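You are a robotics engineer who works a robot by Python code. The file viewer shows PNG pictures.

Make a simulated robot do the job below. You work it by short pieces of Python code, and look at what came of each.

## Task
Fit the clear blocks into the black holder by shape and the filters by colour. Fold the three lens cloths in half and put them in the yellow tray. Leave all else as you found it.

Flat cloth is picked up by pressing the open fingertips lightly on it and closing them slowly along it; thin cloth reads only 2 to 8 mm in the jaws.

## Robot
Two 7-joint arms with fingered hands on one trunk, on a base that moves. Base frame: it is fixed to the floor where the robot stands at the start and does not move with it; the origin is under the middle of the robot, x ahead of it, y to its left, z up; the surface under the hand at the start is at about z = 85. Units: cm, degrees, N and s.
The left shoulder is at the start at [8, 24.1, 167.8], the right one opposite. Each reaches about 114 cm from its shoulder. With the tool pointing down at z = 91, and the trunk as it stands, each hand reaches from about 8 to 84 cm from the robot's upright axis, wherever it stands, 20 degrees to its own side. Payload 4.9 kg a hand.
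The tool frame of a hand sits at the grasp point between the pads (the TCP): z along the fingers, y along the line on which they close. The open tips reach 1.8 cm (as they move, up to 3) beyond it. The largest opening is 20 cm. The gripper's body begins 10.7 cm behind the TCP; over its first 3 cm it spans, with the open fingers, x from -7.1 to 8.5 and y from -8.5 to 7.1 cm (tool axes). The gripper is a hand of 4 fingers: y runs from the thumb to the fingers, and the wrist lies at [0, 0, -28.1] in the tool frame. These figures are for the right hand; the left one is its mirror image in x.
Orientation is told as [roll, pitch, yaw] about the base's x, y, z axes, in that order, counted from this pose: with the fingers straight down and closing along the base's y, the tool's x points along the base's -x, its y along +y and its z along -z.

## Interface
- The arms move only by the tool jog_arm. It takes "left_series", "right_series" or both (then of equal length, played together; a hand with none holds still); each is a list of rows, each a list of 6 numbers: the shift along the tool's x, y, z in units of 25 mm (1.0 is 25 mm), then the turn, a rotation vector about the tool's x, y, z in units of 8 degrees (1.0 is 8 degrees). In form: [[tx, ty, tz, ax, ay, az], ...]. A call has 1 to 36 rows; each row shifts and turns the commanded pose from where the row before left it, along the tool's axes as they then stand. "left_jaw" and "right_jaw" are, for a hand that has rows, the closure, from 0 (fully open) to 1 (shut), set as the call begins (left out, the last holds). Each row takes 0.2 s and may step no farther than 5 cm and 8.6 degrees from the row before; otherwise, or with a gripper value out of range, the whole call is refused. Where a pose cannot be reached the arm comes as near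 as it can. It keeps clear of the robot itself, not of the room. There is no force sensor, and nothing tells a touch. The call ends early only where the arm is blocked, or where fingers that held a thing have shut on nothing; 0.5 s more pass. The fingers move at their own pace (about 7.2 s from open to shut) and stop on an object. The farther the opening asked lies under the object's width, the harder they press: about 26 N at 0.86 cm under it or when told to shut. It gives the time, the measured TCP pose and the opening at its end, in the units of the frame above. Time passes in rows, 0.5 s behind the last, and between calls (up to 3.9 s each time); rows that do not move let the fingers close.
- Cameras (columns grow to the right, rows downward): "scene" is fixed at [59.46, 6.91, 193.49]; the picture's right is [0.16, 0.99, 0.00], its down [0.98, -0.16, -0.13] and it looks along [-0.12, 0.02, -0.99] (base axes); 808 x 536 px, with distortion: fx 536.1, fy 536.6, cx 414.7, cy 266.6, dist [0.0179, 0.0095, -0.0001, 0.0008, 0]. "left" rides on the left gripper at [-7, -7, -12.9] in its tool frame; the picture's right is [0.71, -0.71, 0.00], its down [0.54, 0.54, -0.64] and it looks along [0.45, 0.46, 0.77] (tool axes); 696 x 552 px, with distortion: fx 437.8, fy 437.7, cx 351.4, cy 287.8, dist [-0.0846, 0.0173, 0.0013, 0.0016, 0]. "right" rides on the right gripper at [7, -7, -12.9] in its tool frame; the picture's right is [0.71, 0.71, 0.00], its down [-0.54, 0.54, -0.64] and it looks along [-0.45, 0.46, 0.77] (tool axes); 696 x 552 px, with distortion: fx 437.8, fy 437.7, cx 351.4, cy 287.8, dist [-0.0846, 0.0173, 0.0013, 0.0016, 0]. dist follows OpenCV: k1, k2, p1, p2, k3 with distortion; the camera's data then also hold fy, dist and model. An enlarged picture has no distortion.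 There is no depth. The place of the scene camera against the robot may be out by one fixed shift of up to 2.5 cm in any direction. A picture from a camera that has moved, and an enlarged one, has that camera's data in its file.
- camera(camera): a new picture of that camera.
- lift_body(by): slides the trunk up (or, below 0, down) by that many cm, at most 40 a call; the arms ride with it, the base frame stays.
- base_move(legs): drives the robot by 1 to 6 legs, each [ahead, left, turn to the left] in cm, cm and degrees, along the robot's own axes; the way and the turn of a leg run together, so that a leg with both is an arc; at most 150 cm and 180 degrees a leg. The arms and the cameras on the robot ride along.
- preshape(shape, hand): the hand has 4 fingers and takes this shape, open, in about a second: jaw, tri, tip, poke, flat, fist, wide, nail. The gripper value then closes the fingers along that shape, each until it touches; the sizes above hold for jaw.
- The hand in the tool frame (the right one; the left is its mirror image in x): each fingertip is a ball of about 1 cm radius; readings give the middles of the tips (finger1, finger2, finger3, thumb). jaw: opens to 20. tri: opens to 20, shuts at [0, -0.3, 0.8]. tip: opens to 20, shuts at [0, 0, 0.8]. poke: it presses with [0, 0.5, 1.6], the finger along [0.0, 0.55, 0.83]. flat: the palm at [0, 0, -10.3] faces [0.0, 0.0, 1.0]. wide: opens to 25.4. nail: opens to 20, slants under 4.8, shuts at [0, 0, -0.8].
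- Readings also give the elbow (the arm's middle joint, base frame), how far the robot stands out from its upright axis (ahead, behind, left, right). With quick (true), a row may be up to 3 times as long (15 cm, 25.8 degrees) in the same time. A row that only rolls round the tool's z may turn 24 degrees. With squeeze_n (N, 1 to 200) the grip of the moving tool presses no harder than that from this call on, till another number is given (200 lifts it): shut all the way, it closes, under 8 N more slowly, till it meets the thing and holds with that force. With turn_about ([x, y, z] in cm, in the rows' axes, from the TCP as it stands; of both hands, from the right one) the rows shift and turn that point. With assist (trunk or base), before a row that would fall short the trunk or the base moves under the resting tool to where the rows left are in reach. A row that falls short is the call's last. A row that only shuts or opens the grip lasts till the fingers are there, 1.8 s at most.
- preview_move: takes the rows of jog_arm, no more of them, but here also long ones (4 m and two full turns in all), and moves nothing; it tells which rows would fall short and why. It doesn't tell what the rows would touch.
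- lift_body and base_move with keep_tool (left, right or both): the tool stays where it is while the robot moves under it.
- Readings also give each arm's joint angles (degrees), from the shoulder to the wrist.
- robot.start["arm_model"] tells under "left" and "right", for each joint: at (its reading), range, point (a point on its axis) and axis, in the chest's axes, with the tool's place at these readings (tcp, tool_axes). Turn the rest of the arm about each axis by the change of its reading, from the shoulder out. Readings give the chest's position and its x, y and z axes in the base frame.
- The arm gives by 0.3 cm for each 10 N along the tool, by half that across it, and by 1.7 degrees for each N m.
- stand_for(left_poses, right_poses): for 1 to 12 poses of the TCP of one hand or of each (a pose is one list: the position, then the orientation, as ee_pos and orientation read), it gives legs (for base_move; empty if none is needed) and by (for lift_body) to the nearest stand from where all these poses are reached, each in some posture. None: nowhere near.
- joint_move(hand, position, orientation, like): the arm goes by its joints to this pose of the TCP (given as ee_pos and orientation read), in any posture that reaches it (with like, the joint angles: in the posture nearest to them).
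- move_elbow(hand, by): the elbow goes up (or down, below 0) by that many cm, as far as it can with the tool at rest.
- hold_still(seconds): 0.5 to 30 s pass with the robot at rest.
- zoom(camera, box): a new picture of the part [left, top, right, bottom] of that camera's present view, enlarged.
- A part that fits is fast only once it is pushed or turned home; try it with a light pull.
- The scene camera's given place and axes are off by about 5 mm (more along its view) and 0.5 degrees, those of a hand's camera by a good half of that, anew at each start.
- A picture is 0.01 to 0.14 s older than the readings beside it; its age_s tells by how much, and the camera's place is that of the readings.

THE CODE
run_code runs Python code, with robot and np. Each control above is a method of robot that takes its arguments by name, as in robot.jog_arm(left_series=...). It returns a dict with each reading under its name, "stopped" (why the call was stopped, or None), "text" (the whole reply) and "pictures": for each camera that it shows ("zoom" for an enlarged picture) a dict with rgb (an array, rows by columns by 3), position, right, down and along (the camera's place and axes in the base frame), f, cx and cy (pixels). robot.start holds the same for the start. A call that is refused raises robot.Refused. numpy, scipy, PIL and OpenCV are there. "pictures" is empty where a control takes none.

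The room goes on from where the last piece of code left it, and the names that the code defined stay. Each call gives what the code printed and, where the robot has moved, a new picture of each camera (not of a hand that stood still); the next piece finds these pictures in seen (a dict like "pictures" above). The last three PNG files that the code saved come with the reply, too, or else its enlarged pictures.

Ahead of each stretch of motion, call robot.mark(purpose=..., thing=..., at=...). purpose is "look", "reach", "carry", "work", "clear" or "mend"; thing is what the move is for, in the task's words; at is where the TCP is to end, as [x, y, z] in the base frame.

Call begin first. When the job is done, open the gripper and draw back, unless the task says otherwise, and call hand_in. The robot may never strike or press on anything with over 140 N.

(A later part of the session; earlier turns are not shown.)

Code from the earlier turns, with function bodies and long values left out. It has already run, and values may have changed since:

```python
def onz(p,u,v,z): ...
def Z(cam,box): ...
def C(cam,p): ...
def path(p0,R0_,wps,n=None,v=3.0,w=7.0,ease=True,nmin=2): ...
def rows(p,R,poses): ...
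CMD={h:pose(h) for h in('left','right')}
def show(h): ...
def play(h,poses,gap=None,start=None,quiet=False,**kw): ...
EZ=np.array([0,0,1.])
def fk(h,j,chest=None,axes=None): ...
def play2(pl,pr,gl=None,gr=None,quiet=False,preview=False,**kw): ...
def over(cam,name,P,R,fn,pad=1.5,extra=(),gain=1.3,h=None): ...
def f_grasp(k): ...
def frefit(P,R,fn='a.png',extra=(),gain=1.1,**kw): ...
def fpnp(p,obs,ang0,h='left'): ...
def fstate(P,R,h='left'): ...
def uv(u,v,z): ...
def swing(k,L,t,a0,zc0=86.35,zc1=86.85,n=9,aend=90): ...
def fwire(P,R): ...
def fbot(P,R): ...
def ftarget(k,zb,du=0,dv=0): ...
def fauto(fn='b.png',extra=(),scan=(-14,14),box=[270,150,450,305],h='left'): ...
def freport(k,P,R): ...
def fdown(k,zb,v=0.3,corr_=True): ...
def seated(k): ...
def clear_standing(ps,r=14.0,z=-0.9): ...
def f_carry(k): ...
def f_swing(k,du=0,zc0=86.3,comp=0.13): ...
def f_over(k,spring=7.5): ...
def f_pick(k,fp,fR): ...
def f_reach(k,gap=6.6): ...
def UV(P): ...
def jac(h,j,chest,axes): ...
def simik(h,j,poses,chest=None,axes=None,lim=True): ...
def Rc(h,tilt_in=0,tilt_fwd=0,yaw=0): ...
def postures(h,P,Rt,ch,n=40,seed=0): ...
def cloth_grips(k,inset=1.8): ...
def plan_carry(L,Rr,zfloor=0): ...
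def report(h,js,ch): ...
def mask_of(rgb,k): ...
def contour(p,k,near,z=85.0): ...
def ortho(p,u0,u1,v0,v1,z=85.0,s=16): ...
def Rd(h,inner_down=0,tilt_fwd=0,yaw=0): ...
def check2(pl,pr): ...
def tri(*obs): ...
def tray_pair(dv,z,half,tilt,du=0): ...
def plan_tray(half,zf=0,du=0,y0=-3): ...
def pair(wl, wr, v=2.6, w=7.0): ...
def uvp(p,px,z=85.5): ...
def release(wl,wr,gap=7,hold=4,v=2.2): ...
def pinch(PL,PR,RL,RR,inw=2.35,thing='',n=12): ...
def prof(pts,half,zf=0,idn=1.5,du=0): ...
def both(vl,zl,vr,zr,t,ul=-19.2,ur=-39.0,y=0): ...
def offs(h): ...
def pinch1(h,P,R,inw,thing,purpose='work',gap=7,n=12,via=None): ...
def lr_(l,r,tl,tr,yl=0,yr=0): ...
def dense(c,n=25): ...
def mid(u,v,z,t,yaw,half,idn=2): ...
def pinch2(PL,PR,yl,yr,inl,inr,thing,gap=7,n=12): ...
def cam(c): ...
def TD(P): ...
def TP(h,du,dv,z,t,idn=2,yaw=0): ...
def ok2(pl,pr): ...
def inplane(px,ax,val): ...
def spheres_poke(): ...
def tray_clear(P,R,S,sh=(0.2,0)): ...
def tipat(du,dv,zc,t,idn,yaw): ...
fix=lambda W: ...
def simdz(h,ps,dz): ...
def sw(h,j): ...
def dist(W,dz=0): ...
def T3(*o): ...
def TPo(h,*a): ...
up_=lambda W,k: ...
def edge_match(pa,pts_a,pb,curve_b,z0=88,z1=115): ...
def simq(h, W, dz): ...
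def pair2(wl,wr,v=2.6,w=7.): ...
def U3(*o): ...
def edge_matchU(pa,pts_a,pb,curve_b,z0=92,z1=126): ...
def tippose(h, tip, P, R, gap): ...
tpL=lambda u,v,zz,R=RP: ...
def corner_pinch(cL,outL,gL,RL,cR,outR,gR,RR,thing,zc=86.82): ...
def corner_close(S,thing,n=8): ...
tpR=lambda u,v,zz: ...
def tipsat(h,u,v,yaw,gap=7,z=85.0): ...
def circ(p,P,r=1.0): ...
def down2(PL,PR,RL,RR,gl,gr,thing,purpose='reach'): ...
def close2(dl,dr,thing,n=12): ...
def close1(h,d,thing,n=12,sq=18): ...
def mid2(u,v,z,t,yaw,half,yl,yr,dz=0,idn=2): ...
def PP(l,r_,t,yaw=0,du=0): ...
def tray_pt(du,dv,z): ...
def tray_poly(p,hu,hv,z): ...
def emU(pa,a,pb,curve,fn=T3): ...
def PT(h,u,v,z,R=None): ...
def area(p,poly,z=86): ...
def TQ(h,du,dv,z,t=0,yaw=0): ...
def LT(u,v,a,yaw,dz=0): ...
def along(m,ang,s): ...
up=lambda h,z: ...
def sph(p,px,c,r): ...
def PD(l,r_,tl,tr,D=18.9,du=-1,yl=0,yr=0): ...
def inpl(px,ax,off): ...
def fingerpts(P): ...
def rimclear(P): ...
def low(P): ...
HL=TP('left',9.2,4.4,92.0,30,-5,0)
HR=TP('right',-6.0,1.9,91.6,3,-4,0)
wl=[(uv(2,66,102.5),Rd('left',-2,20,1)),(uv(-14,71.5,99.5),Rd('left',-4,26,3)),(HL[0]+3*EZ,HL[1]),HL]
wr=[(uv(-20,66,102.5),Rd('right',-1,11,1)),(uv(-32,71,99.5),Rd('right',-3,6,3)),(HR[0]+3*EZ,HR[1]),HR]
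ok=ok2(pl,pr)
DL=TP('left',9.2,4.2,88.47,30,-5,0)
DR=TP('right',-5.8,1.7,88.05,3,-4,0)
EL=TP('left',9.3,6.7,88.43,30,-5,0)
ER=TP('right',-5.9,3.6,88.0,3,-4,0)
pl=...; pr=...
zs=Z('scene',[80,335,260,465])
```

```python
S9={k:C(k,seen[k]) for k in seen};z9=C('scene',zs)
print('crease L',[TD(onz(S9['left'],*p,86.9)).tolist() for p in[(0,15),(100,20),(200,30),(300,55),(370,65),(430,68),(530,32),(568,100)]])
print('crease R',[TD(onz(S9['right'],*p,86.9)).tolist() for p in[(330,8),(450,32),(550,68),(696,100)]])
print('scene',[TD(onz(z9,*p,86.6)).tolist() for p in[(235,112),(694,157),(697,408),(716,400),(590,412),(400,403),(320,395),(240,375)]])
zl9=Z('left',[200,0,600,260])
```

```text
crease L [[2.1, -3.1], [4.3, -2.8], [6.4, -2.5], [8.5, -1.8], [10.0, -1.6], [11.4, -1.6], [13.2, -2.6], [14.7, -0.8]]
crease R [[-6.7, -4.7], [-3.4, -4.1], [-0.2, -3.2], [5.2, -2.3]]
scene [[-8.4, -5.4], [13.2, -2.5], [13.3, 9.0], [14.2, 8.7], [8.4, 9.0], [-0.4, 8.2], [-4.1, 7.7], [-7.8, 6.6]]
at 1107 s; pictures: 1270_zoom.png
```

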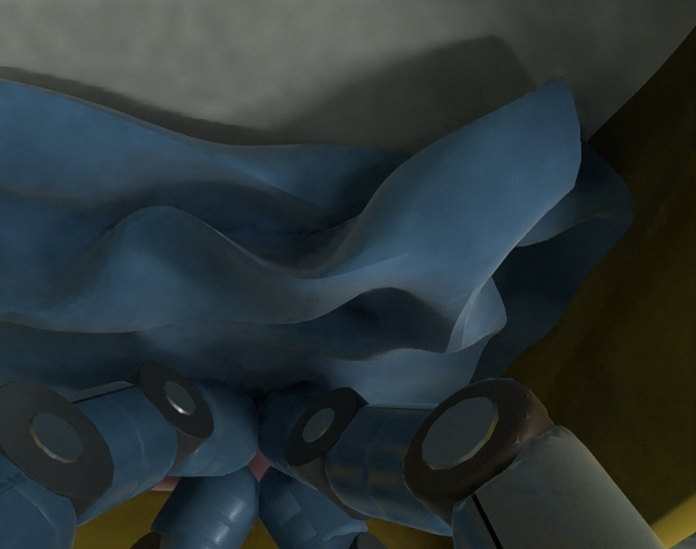

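```python
for z in(86.4,86.9): print(z,'trough',[TD(onz(S9['left'],*p,z)).tolist() for p in[(0,68),(100,80),(200,95),(260,105),(330,110),(380,125),(400,140)]])
for z in(87.2,87.8): print(z,'crest',[TD(onz(S9['left'],*p,z)).tolist() for p in[(0,145),(100,158),(200,165),(290,102),(370,140),(300,168),(430,148)]])
for z in(86.4,86.9): print(z,'R trough',[TD(onz(S9['right'],*p,z)).tolist() for p in[(480,80),(560,110),(650,140),(696,150)]])
for z in(87.2,87.8): print(z,'R crest',[TD(onz(S9['right'],*p,z)).tolist() for p in[(480,165),(560,188),(650,196)]])
print(U3((S9['left'],100,80),(S9['right'],660,142)),T3((S9['left'],100,158),(S9['right'],640,196)))
```

```text
86.4 trough [[0.3, -1.2], [2.9, -0.7], [5.5, -0.1], [7.0, 0.2], [8.9, 0.4], [10.3, 0.9], [10.9, 1.5]]
86.9 trough [[0.9, -1.7], [3.3, -1.2], [5.8, -0.6], [7.2, -0.3], [9.0, -0.2], [10.3, 0.4], [10.8, 0.9]]
87.2 crest [[-1.3, 1.0], [1.7, 1.6], [4.9, 1.9], [8.1, -0.7], [10.0, 0.6], [8.0, 1.9], [11.6, 0.8]]
87.8 crest [[-0.3, 0.2], [2.4, 0.8], [5.3, 1.1], [8.3, -1.4], [10.1, -0.1], [8.2, 1.1], [11.6, 0.1]]
86.4 R trough [[-2.1, -2.6], [0.8, -1.7], [4.6, -0.7], [6.7, -0.3]]
86.9 R trough [[-2.3, -2.8], [0.5, -1.9], [4.2, -0.9], [6.2, -0.6]]
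87.2 R crest [[-1.8, -0.1], [1.3, 0.8], [5.0, 1.2]]
87.8 R crest [[-2.1, -0.4], [0.9, 0.4], [4.5, 0.8]]
([-25.3, 68.3, 87.6], 12.2) ([3.2, 0.1], 88.56, 7.8)
at 1107 s; pictures: none, as the robot has not moved
```

```python
PR=TP('right',-5.9,3.6,87.85,3,-4,0)
p,R=CMD['left'];U1=(p+2.2*EZ,R);DL=TP('left',4.8,-0.4,88.5,28,-7,0);U2=TP('left',5.6,0.4,91.0,28,-7,0);U3_=(DL[0]+1.1*EZ,DL[1]);E=TP('left',5.7,-3.3,88.25,22,-5,0)
a=fingerpts(PR);print('finger gap',[round(min(np.linalg.norm(x-y)-r1-r2 for x,r1 in a for y,r2 in fingerpts(X)),2) for X in(DL,E)],rimclear(E),low(DL),low(E)[:2],np.linalg.norm(PR[0]-12*PR[1][:,2]-DL[0]+12*DL[1][:,2]))
pl,pr=pair([U1,U2,U3_,DL],[PR]*4,v=1.2,w=4)
if ok2(pl+[E],pr+[PR]):
    robot.mark(purpose='reach',thing='blue lens cloth',at=[float(x) for x in DL[0]])
    r=play2(pl,pr,quiet=True);print(offs('left'),offs('right'),r['stopped'])
    if not r['stopped'] and offs('left')[2]<0.3 and offs('right')[2]<0.5:
        robot.mark(purpose='work',thing='blue lens cloth',at=[float(x) for x in E[0]])
        r=play('left',path(*CMD['left'],[E],v=0.5));print(offs('left'),offs('right'))
zs=Z('scene',[80,335,260,465])
```

```text
finger gap [np.float64(1.63), np.float64(2.52)] 1.55 [(86.29, [5.6, -0.8]), (86.48, [3.8, -0.9]), (87.12, [5.6, 0.8]), (87.31, [3.8, 0.7])] [(86.11, [6.5, -3.8]), (86.25, [4.7, -3.8])] 15.81082942625992
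left hand would fall short: row 9, 10, 11, 14 (row 9: the arm would meet the other arm; short by 0.7 cm and 0.0 degrees; the last pose is in reach with the trunk moved by -30.0 cm; with assist the robot looks for a place from which the rows are in reach)
left fingertips at the last pose, as now bent (base frame): [[60.2, -36.5, 87.1], [61.8, -36.7, 87.9], [62.1, -34.9, 87.8], [60.4, -34.7, 87.0]]
right fingertips at the last pose, as now bent (base frame): [[65.5, -46.9, 87.1], [67.3, -47.1, 87.1], [67.1, -48.9, 87.1], [65.3, -48.7, 87.0]]
at 1107 s; pictures: scene, 1272_zoom.png
```

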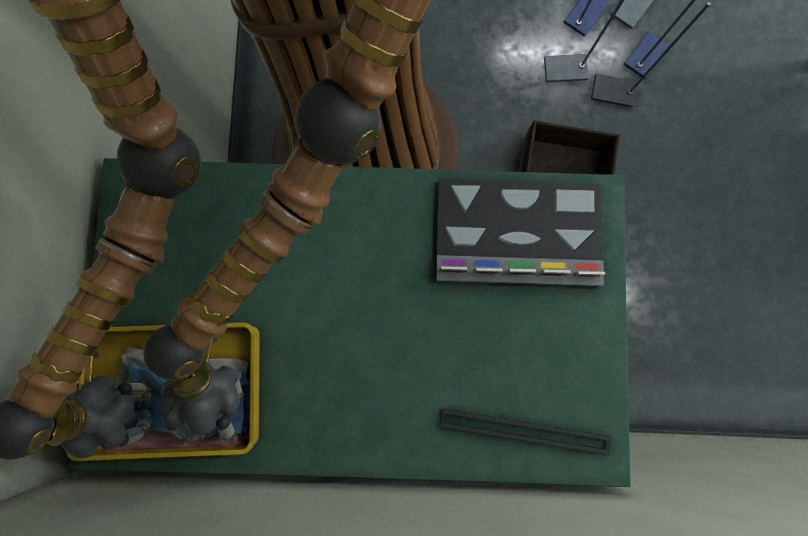

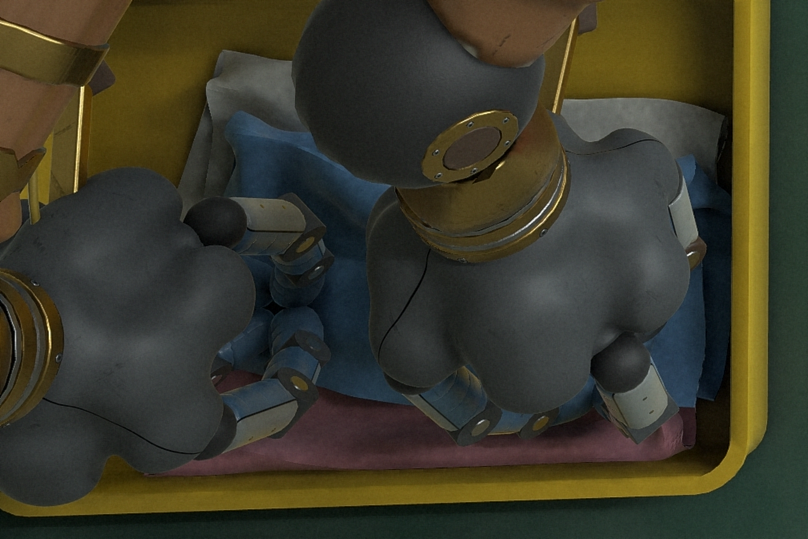

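```python
PR=TP('right',-6.0,3.6,88.0,3,-13,0)
p,R=CMD['left'];U1=(p+2.2*EZ,R);DL=TP('left',5.2,-0.3,88.5,28,-9,0);U2=TP('left',6.0,0.5,91.0,28,-8,0);U3_=(DL[0]+1.1*EZ,DL[1]);E=TP('left',6.1,-3.2,88.27,22,-7,0)
print(rimclear(E),rimclear(PR),low(PR)[:2],low(DL)[:2],low(E)[:2],UV(PR[0]-28.1*PR[1][:,2]))
mid=TP('right',-5.95,3.6,88.0,3,-8,0)
pl,pr=pair([U1,U2,U3_,DL],[mid,PR,PR,PR],v=1.2,w=4)
if ok2(pl+[E],pr+[PR]):
    robot.mark(purpose='reach',thing='blue lens cloth',at=[float(x) for x in DL[0]])
    r=play2(pl,pr,quiet=True);print(offs('left'),offs('right'),r['stopped'])
    if not r['stopped'] and offs('left')[2]<0.3 and offs('right')[2]<0.5:
        robot.mark(purpose='work',thing='blue lens cloth',at=[float(x) for x in E[0]])
        r=play('left',path(*CMD['left'],[E],v=0.5));print(offs('left'),offs('right'))
zs=Z('scene',[80,335,260,465])
```

```text
1.65 3.12 [(85.98, [-6.7, 2.8]), (86.07, [-6.7, 4.5])] [(86.27, [5.9, -0.6]), (86.51, [4.2, -0.8])] [(86.1, [6.9, -3.7]), (86.3, [5.1, -3.8])] [-41.18  73.11 115.34]
[ 0.06 -0.06 -0.01] [-0.07 -0.06  0.07] None
left t 1113.2 pos [61.0, -35.25, 88.32] ori [20.4, 10.6, -141.1] gap 0.51 | cmd [ 60.91 -35.19  88.27] [  20.54   10.66 -140.99] 
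  j [-46.5, 34.4, -11.6, 50.9, -6.2, -65.2, 5.8] elbow [27.1, 2.9, 122.3] tips [[-1.36, -0.01, 0.87], [0.0, 1.27, 0.83], [1.32, -0.04, 0.74], [-0.01, -1.25, 0.84]] stopped None
[ 0.09 -0.06  0.05] [-0.07 -0.08  0.08]
at 1113 s; pictures: scene, right, left, 1277_zoom.png
```

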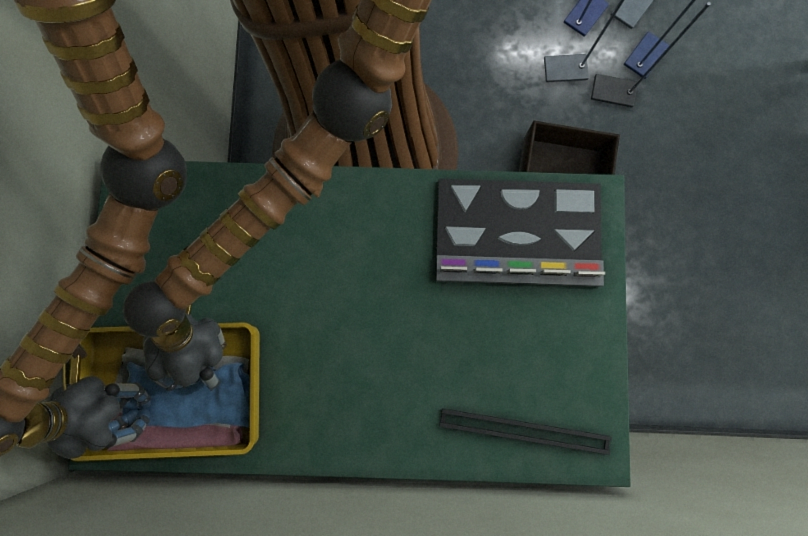

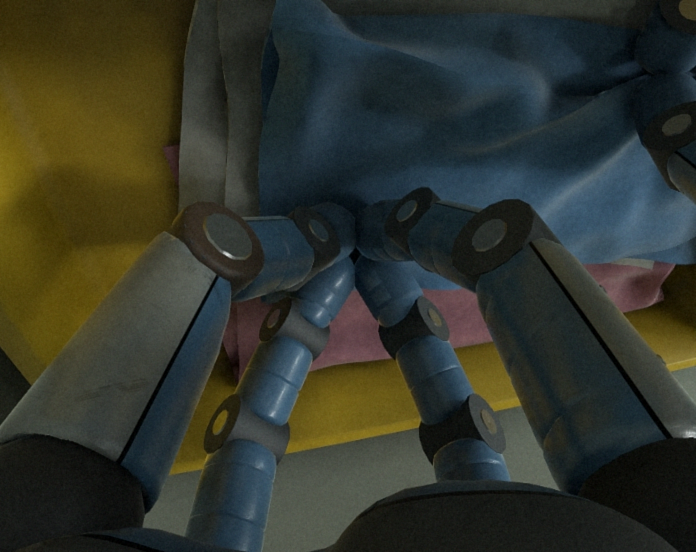

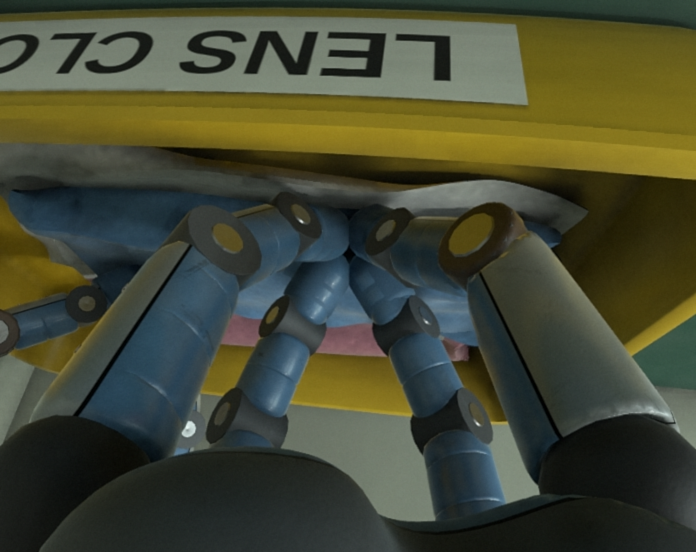

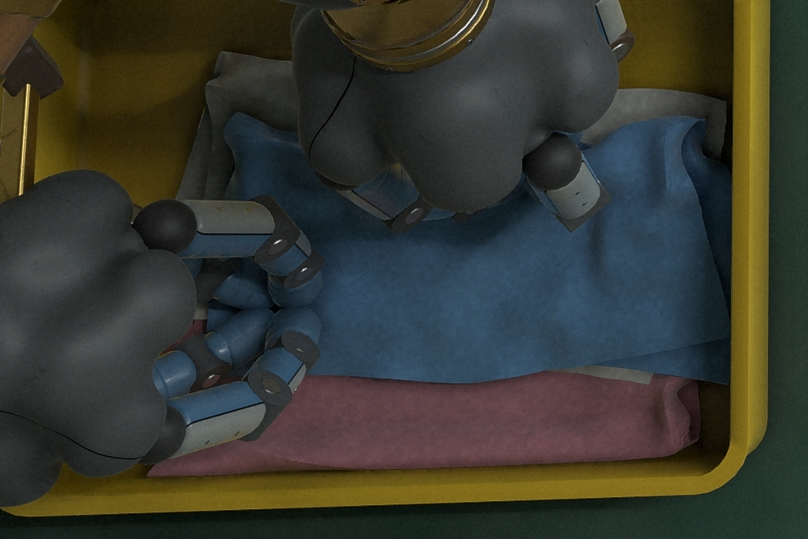

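```python
p,R=CMD['left'];U1=(p+2.6*EZ,R);H=TP('left',9.0,3.0,91.6,28,-5,0)
ps=path(p,R,[U1,H],v=1.2,w=4)
t=robot.preview_move(left_series=rows(p,R,ps).tolist())['text'];print(t[:120])
if 'every row is in reach' in t:
    robot.mark(purpose='reach',thing='blue lens cloth',at=[float(x) for x in H[0]])
    r=play('left',ps)
zs=Z('scene',[80,335,260,465]);zr=Z('right',[230,0,696,320])
```

```text
every row is in reach
left fingertips at the last pose, as now bent (base frame): [[66.9, -34.0, 90.5], [68.5, -34.2, 91
left t 1115.8 pos [67.48, -33.04, 91.61] ori [23.8, 15.8, -139.6] gap 0.44 | cmd [ 67.4  -33.02  91.6 ] [  23.71   16.11 -139.4 ] 
  j [-42.8, 35.8, -12.5, 51.7, -10.3, -63.9, 4.2] elbow [29.0, 3.5, 123.0] tips [[-1.36, -0.01, 0.87], [0.0, 1.27, 0.83], [1.32, -0.04, 0.74], [-0.02, -1.35, 0.86]] stopped None
at 1116 s; pictures: scene, left, 1281_zoom.png, 1282_zoom.png
```

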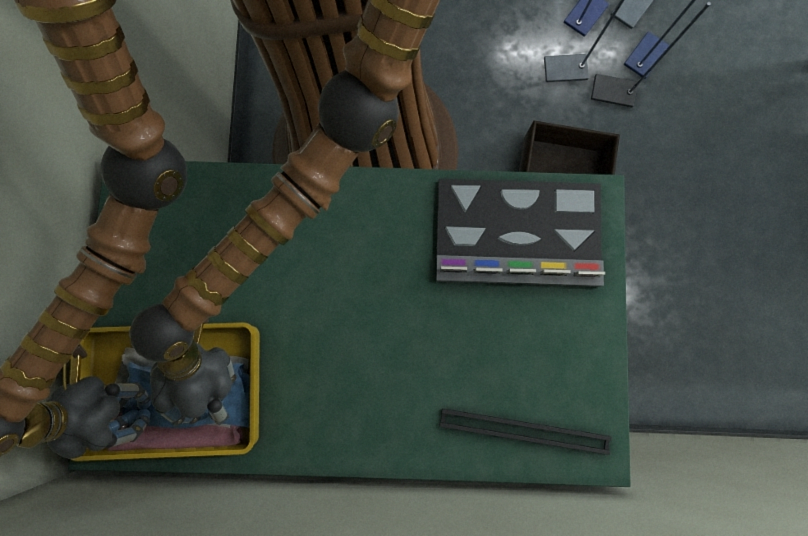

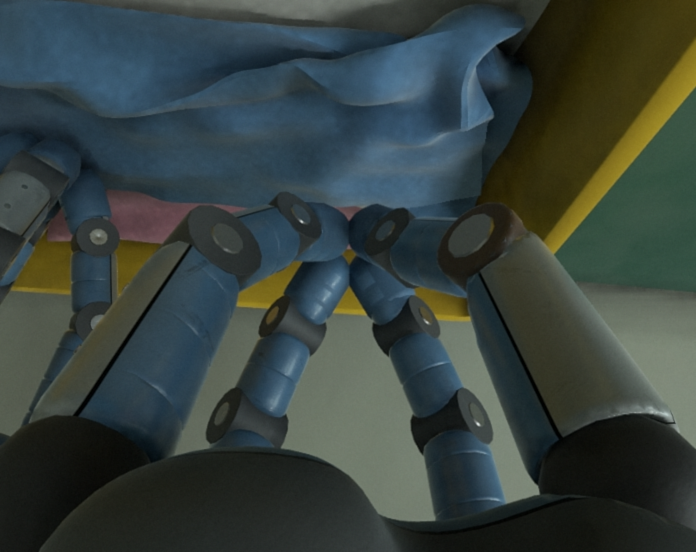

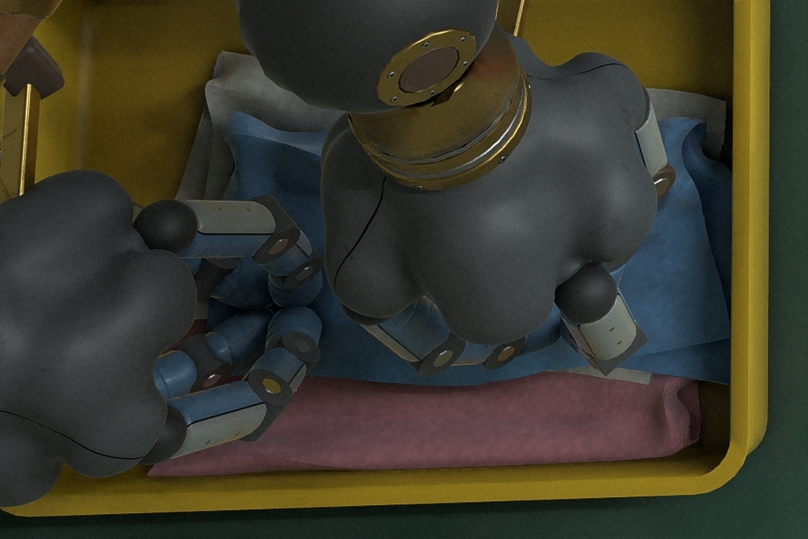

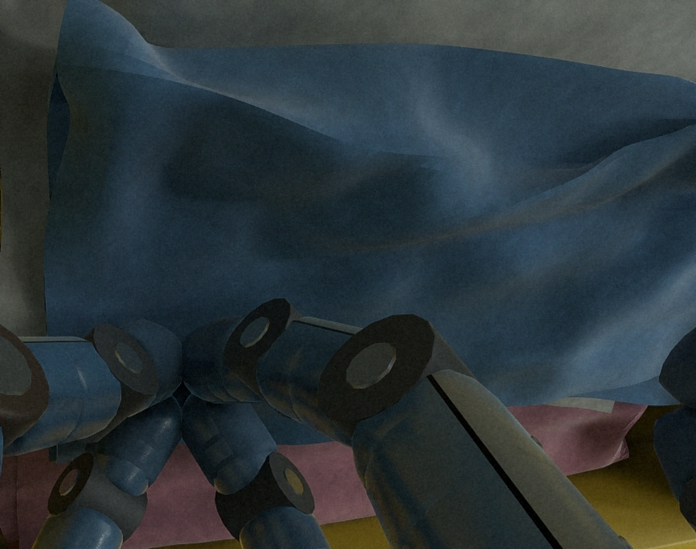

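```python
S10=C('left',seen['left']);print('crease',[TD(onz(S10,*p,86.9)).tolist() for p in[(100,5),(200,15),(300,27),(400,35),(480,3),(530,85)]])
DL=TP('left',9.4,3.2,88.45,28,-5,0);E=TP('left',8.9,5.7,88.42,30,-5,0);print(low(DL)[:2],dist(E))
p,R=CMD['left'];ps=path(p,R,[(DL[0]+1.2*EZ,DL[1]),DL],v=1.0)
t=robot.preview_move(left_series=rows(p,R,ps+[E]).tolist())['text'];print(t[:60])
if 'every row is in reach' in t:
    robot.mark(purpose='work',thing='blue lens cloth',at=[float(x) for x in E[0]])
    r=play('left',ps,quiet=True);print(offs('left'))
    if not r['stopped'] and offs('left')[2]<0.3:
        r=play('left',path(*CMD['left'],[E],v=0.5));print(offs('left'),offs('right'))
zs=Z('scene',[80,335,260,465]);zr=Z('right',[230,0,696,320])
```

```text
crease [[1.6, -4.5], [4.5, -4.1], [7.4, -3.6], [10.4, -3.4], [12.5, -4.5], [14.6, -1.8]]
[(86.26, [10.2, 2.8]), (86.4, [8.4, 2.8])] 84.5
every row is in reach
left fingertips at the last pose, as n
[ 0.05 -0.   -0.01]
left t 1119.5 pos [70.12, -33.47, 88.42] ori [25.2, 17.5, -139.1] gap 0.44 | cmd [ 70.07 -33.43  88.42] [  25.25   17.47 -138.96] 
  j [-43.4, 41.1, -13.1, 37.1, -12.3, -53.6, 7.3] elbow [30.9, 1.3, 125.8] tips [[-1.36, -0.01, 0.87], [0.0, 1.27, 0.83], [1.32, -0.04, 0.74], [-0.02, -1.35, 0.86]] stopped None
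[ 0.05 -0.04  0.  ] [-0.07 -0.06  0.08]
at 1119 s; pictures: scene, left, 1287_zoom.png, 1288_zoom.png
```

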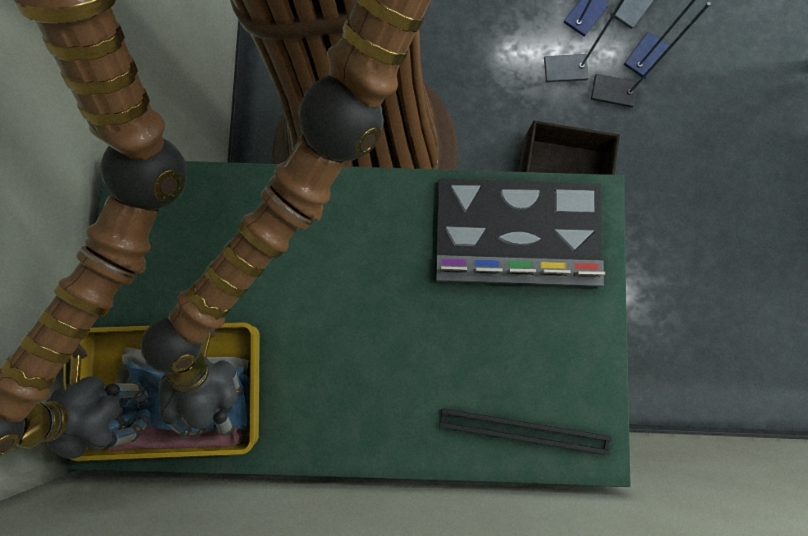

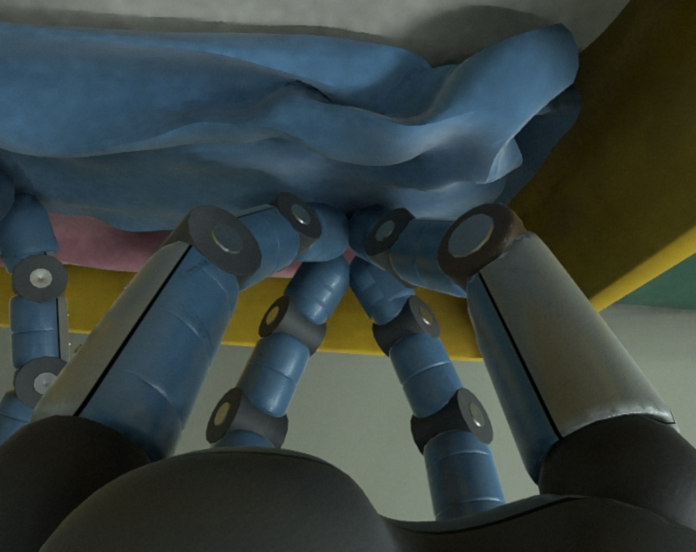

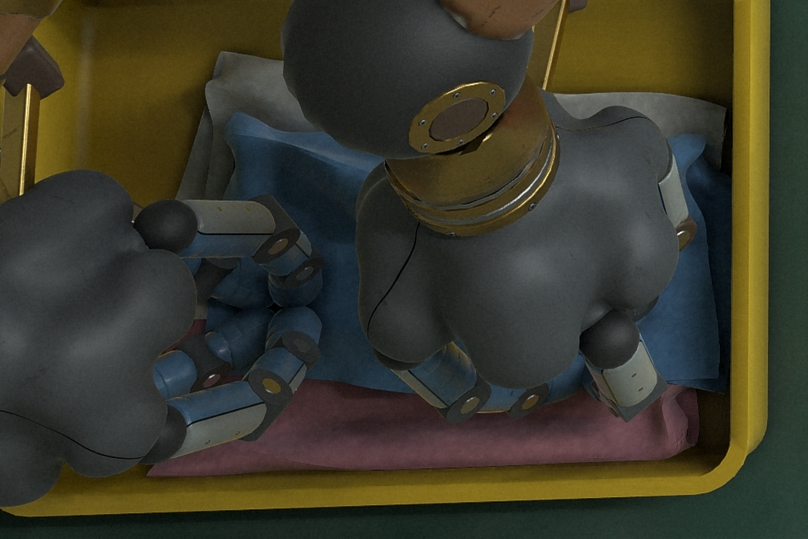

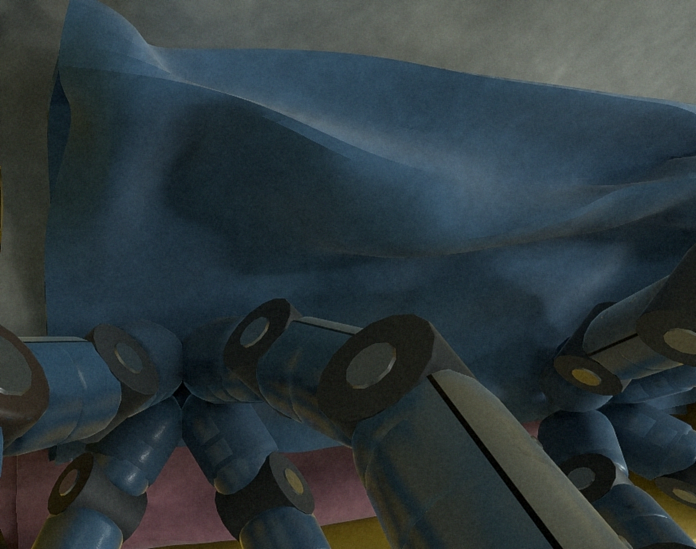

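```python
pL,RL=CMD['left'];pR,RR=CMD['right']
FL=(uv(25,61,103),Rd('left',0,14,0));FR=(uv(-1,61,103),Rd('right',0,14,0))
wl=[(pL+3*EZ,RL),(uv(-15,72,98),Rd('left',-4,24,3)),(uv(5,65,102.5),Rd('left',-2,17,0)),FL]
wr=[(pR+3*EZ,RR),(uv(-33,72.5,98),Rd('right',-8,6,3)),(uv(-17,66,102),Rd('right',-3,12,0)),FR]
pl,pr=pair(wl,wr,v=2.8,w=6);ok=ok2(pl,pr);print(len(pl),ok);check2(pl,pr)
k=4
if ok:
    robot.mark(purpose='clear',thing='blue lens cloth',at=[float(x) for x in FL[0]])
    r=play2(pl[:k],pr[:k],quiet=True)
    if not r['stopped']: r=play2(pl[k:],pr[k:],gl=20,gr=20)
    else: show('left');show('right')
zs=Z('scene',[65,315,275,470]);zr=Z('right',[0,60,260,300])
```

```text
22 True
left j3 -13..0 j4min 38 j6min -105 j7 -45..7 elbowU 7..25 elbow r min 29 zmin 114 wristU min -19
right j3 25..40 j4min 70 j6min -107 j7 -78..-24 elbowU -22..-16 elbow r min 26 zmin 113 wristU min -41
left t 1126.1 pos [64.66, 13.18, 102.91] ori [9.9, 9.8, -145.0] gap 19.91 | cmd [ 64.6   13.17 103.  ] [  10.      9.85 -144.9 ] 
  j [-10.2, 11.0, -1.1, 108.3, 0.1, -105.2, -44.6] elbow [20.3, 21.9, 113.8] tips [[-10.94, -0.03, 0.79], [0.03, 10.99, 0.78], [10.99, 0.0, 0.76], [0.02, -10.98, 0.84]] stopped None
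right t 1126.1 pos [59.59, -12.38, 102.95] ori [10.0, -9.9, -56.7] gap 19.93 | cmd [ 59.74 -12.37 103.  ] [ 10.    -9.85 -56.63] 
  j [-36.6, 6.3, 21.9, 114.9, -8.8, -107.6, -23.2] elbow [16.0, -20.11, 112.9] tips [[10.96, 0.03, 0.85], [-0.04, 11.05, 0.78], [-10.98, -0.06, 0.76], [0.01, -10.93, 0.83]] stopped None
at 1126 s; pictures: scene, right, left, 1293_zoom.png, 1294_zoom.png
```

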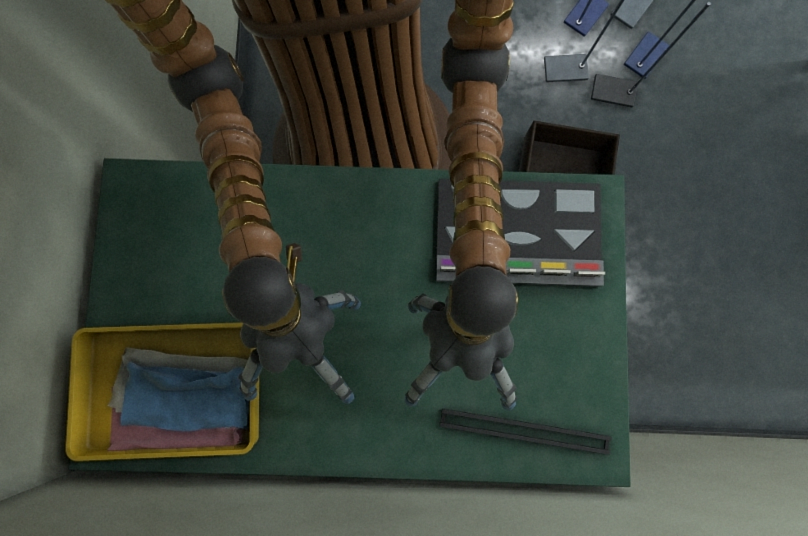

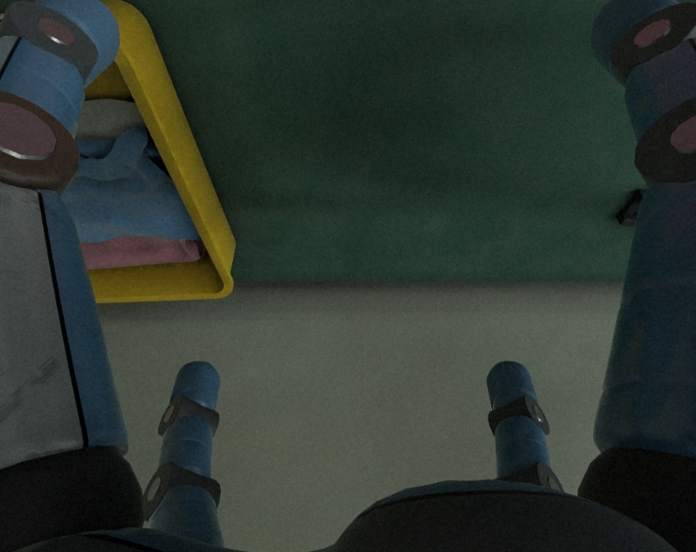

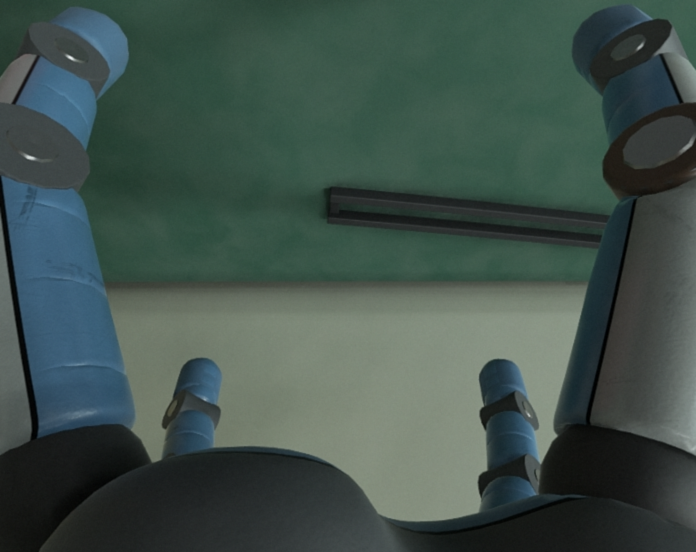

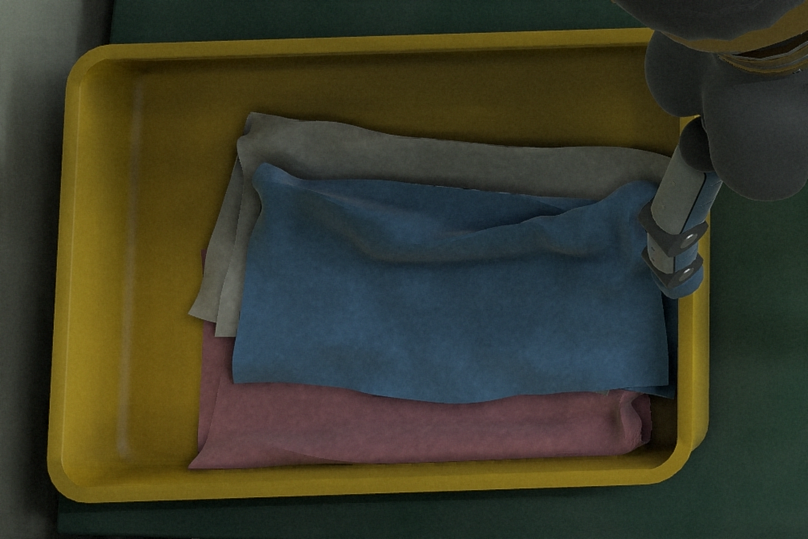

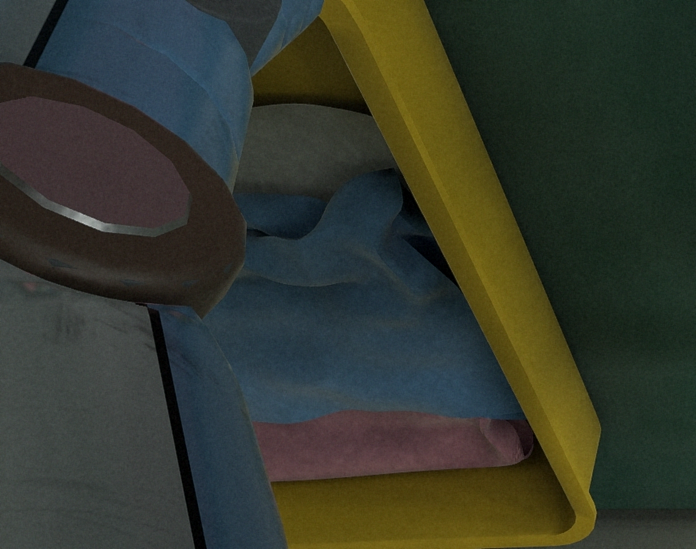

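```python
z10=C('scene',zs)
poly=[(262,164),(253,180),(258,210),(233,350),(234,383),(330,386),(400,400),(470,402),(560,392),(640,388),(678,399),(682,230),(655,183),(630,182),(595,201),(500,193),(380,180),(300,179)]
Q=np.array([TD(onz(z10,*p,86.6)) for p in poly]);x,y=Q.T;A=abs(x@np.roll(y,1)-y@np.roll(x,1))/2
from scipy.spatial import ConvexHull
print('area',round(A),'share',round(A/656,3),'hull',round(ConvexHull(Q).volume/656,3),'extent',Q.min(0),Q.max(0))
print('left corners',TD(onz(z10,668,386,86.8)),TD(onz(z10,678,399,86.8)))
print('white right corners',TD(onz(z10,188,315,85.6)),TD(onz(z10,215,336,85.9)),'crease',TD(onz(z10,250,113,85.9)),TD(onz(z10,672,158,86.2)))
print('pink right',TD(onz(z10,188,468,85.5)),TD(onz(z10,203,250,85.3)))
zz_=Z('scene',[430,172,625,295])
```

```text
area 270 share 0.412 hull 0.448 extent [-9.7 -5.4] [15.1  8.4]
left corners [14.4  7.6] [15.   8.3]
white right corners [-12.8   2.8] [-11.1   4. ] crease [-9.5 -8.2] [14.5 -4.7]
pink right [-12.6  11.1] [-12.2  -0.7]
at 1126 s; pictures: 1296_zoom.png
```

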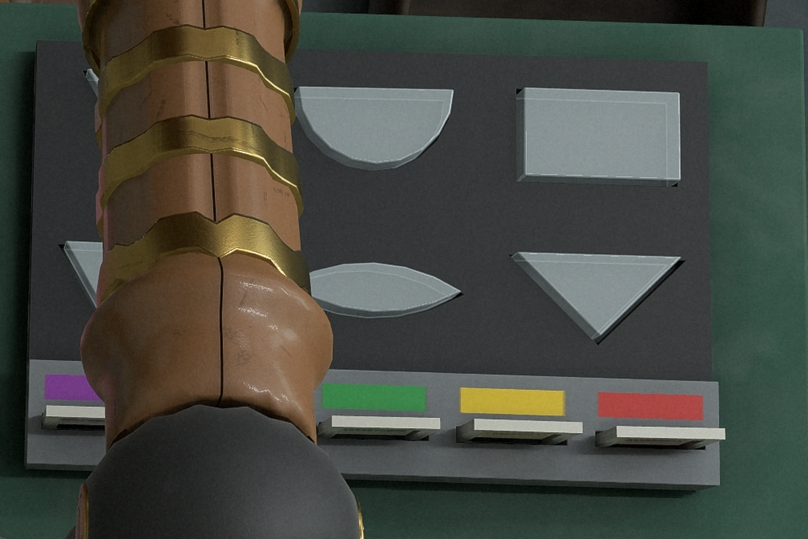

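Request:
hand_in()

```text
Handed in.
```

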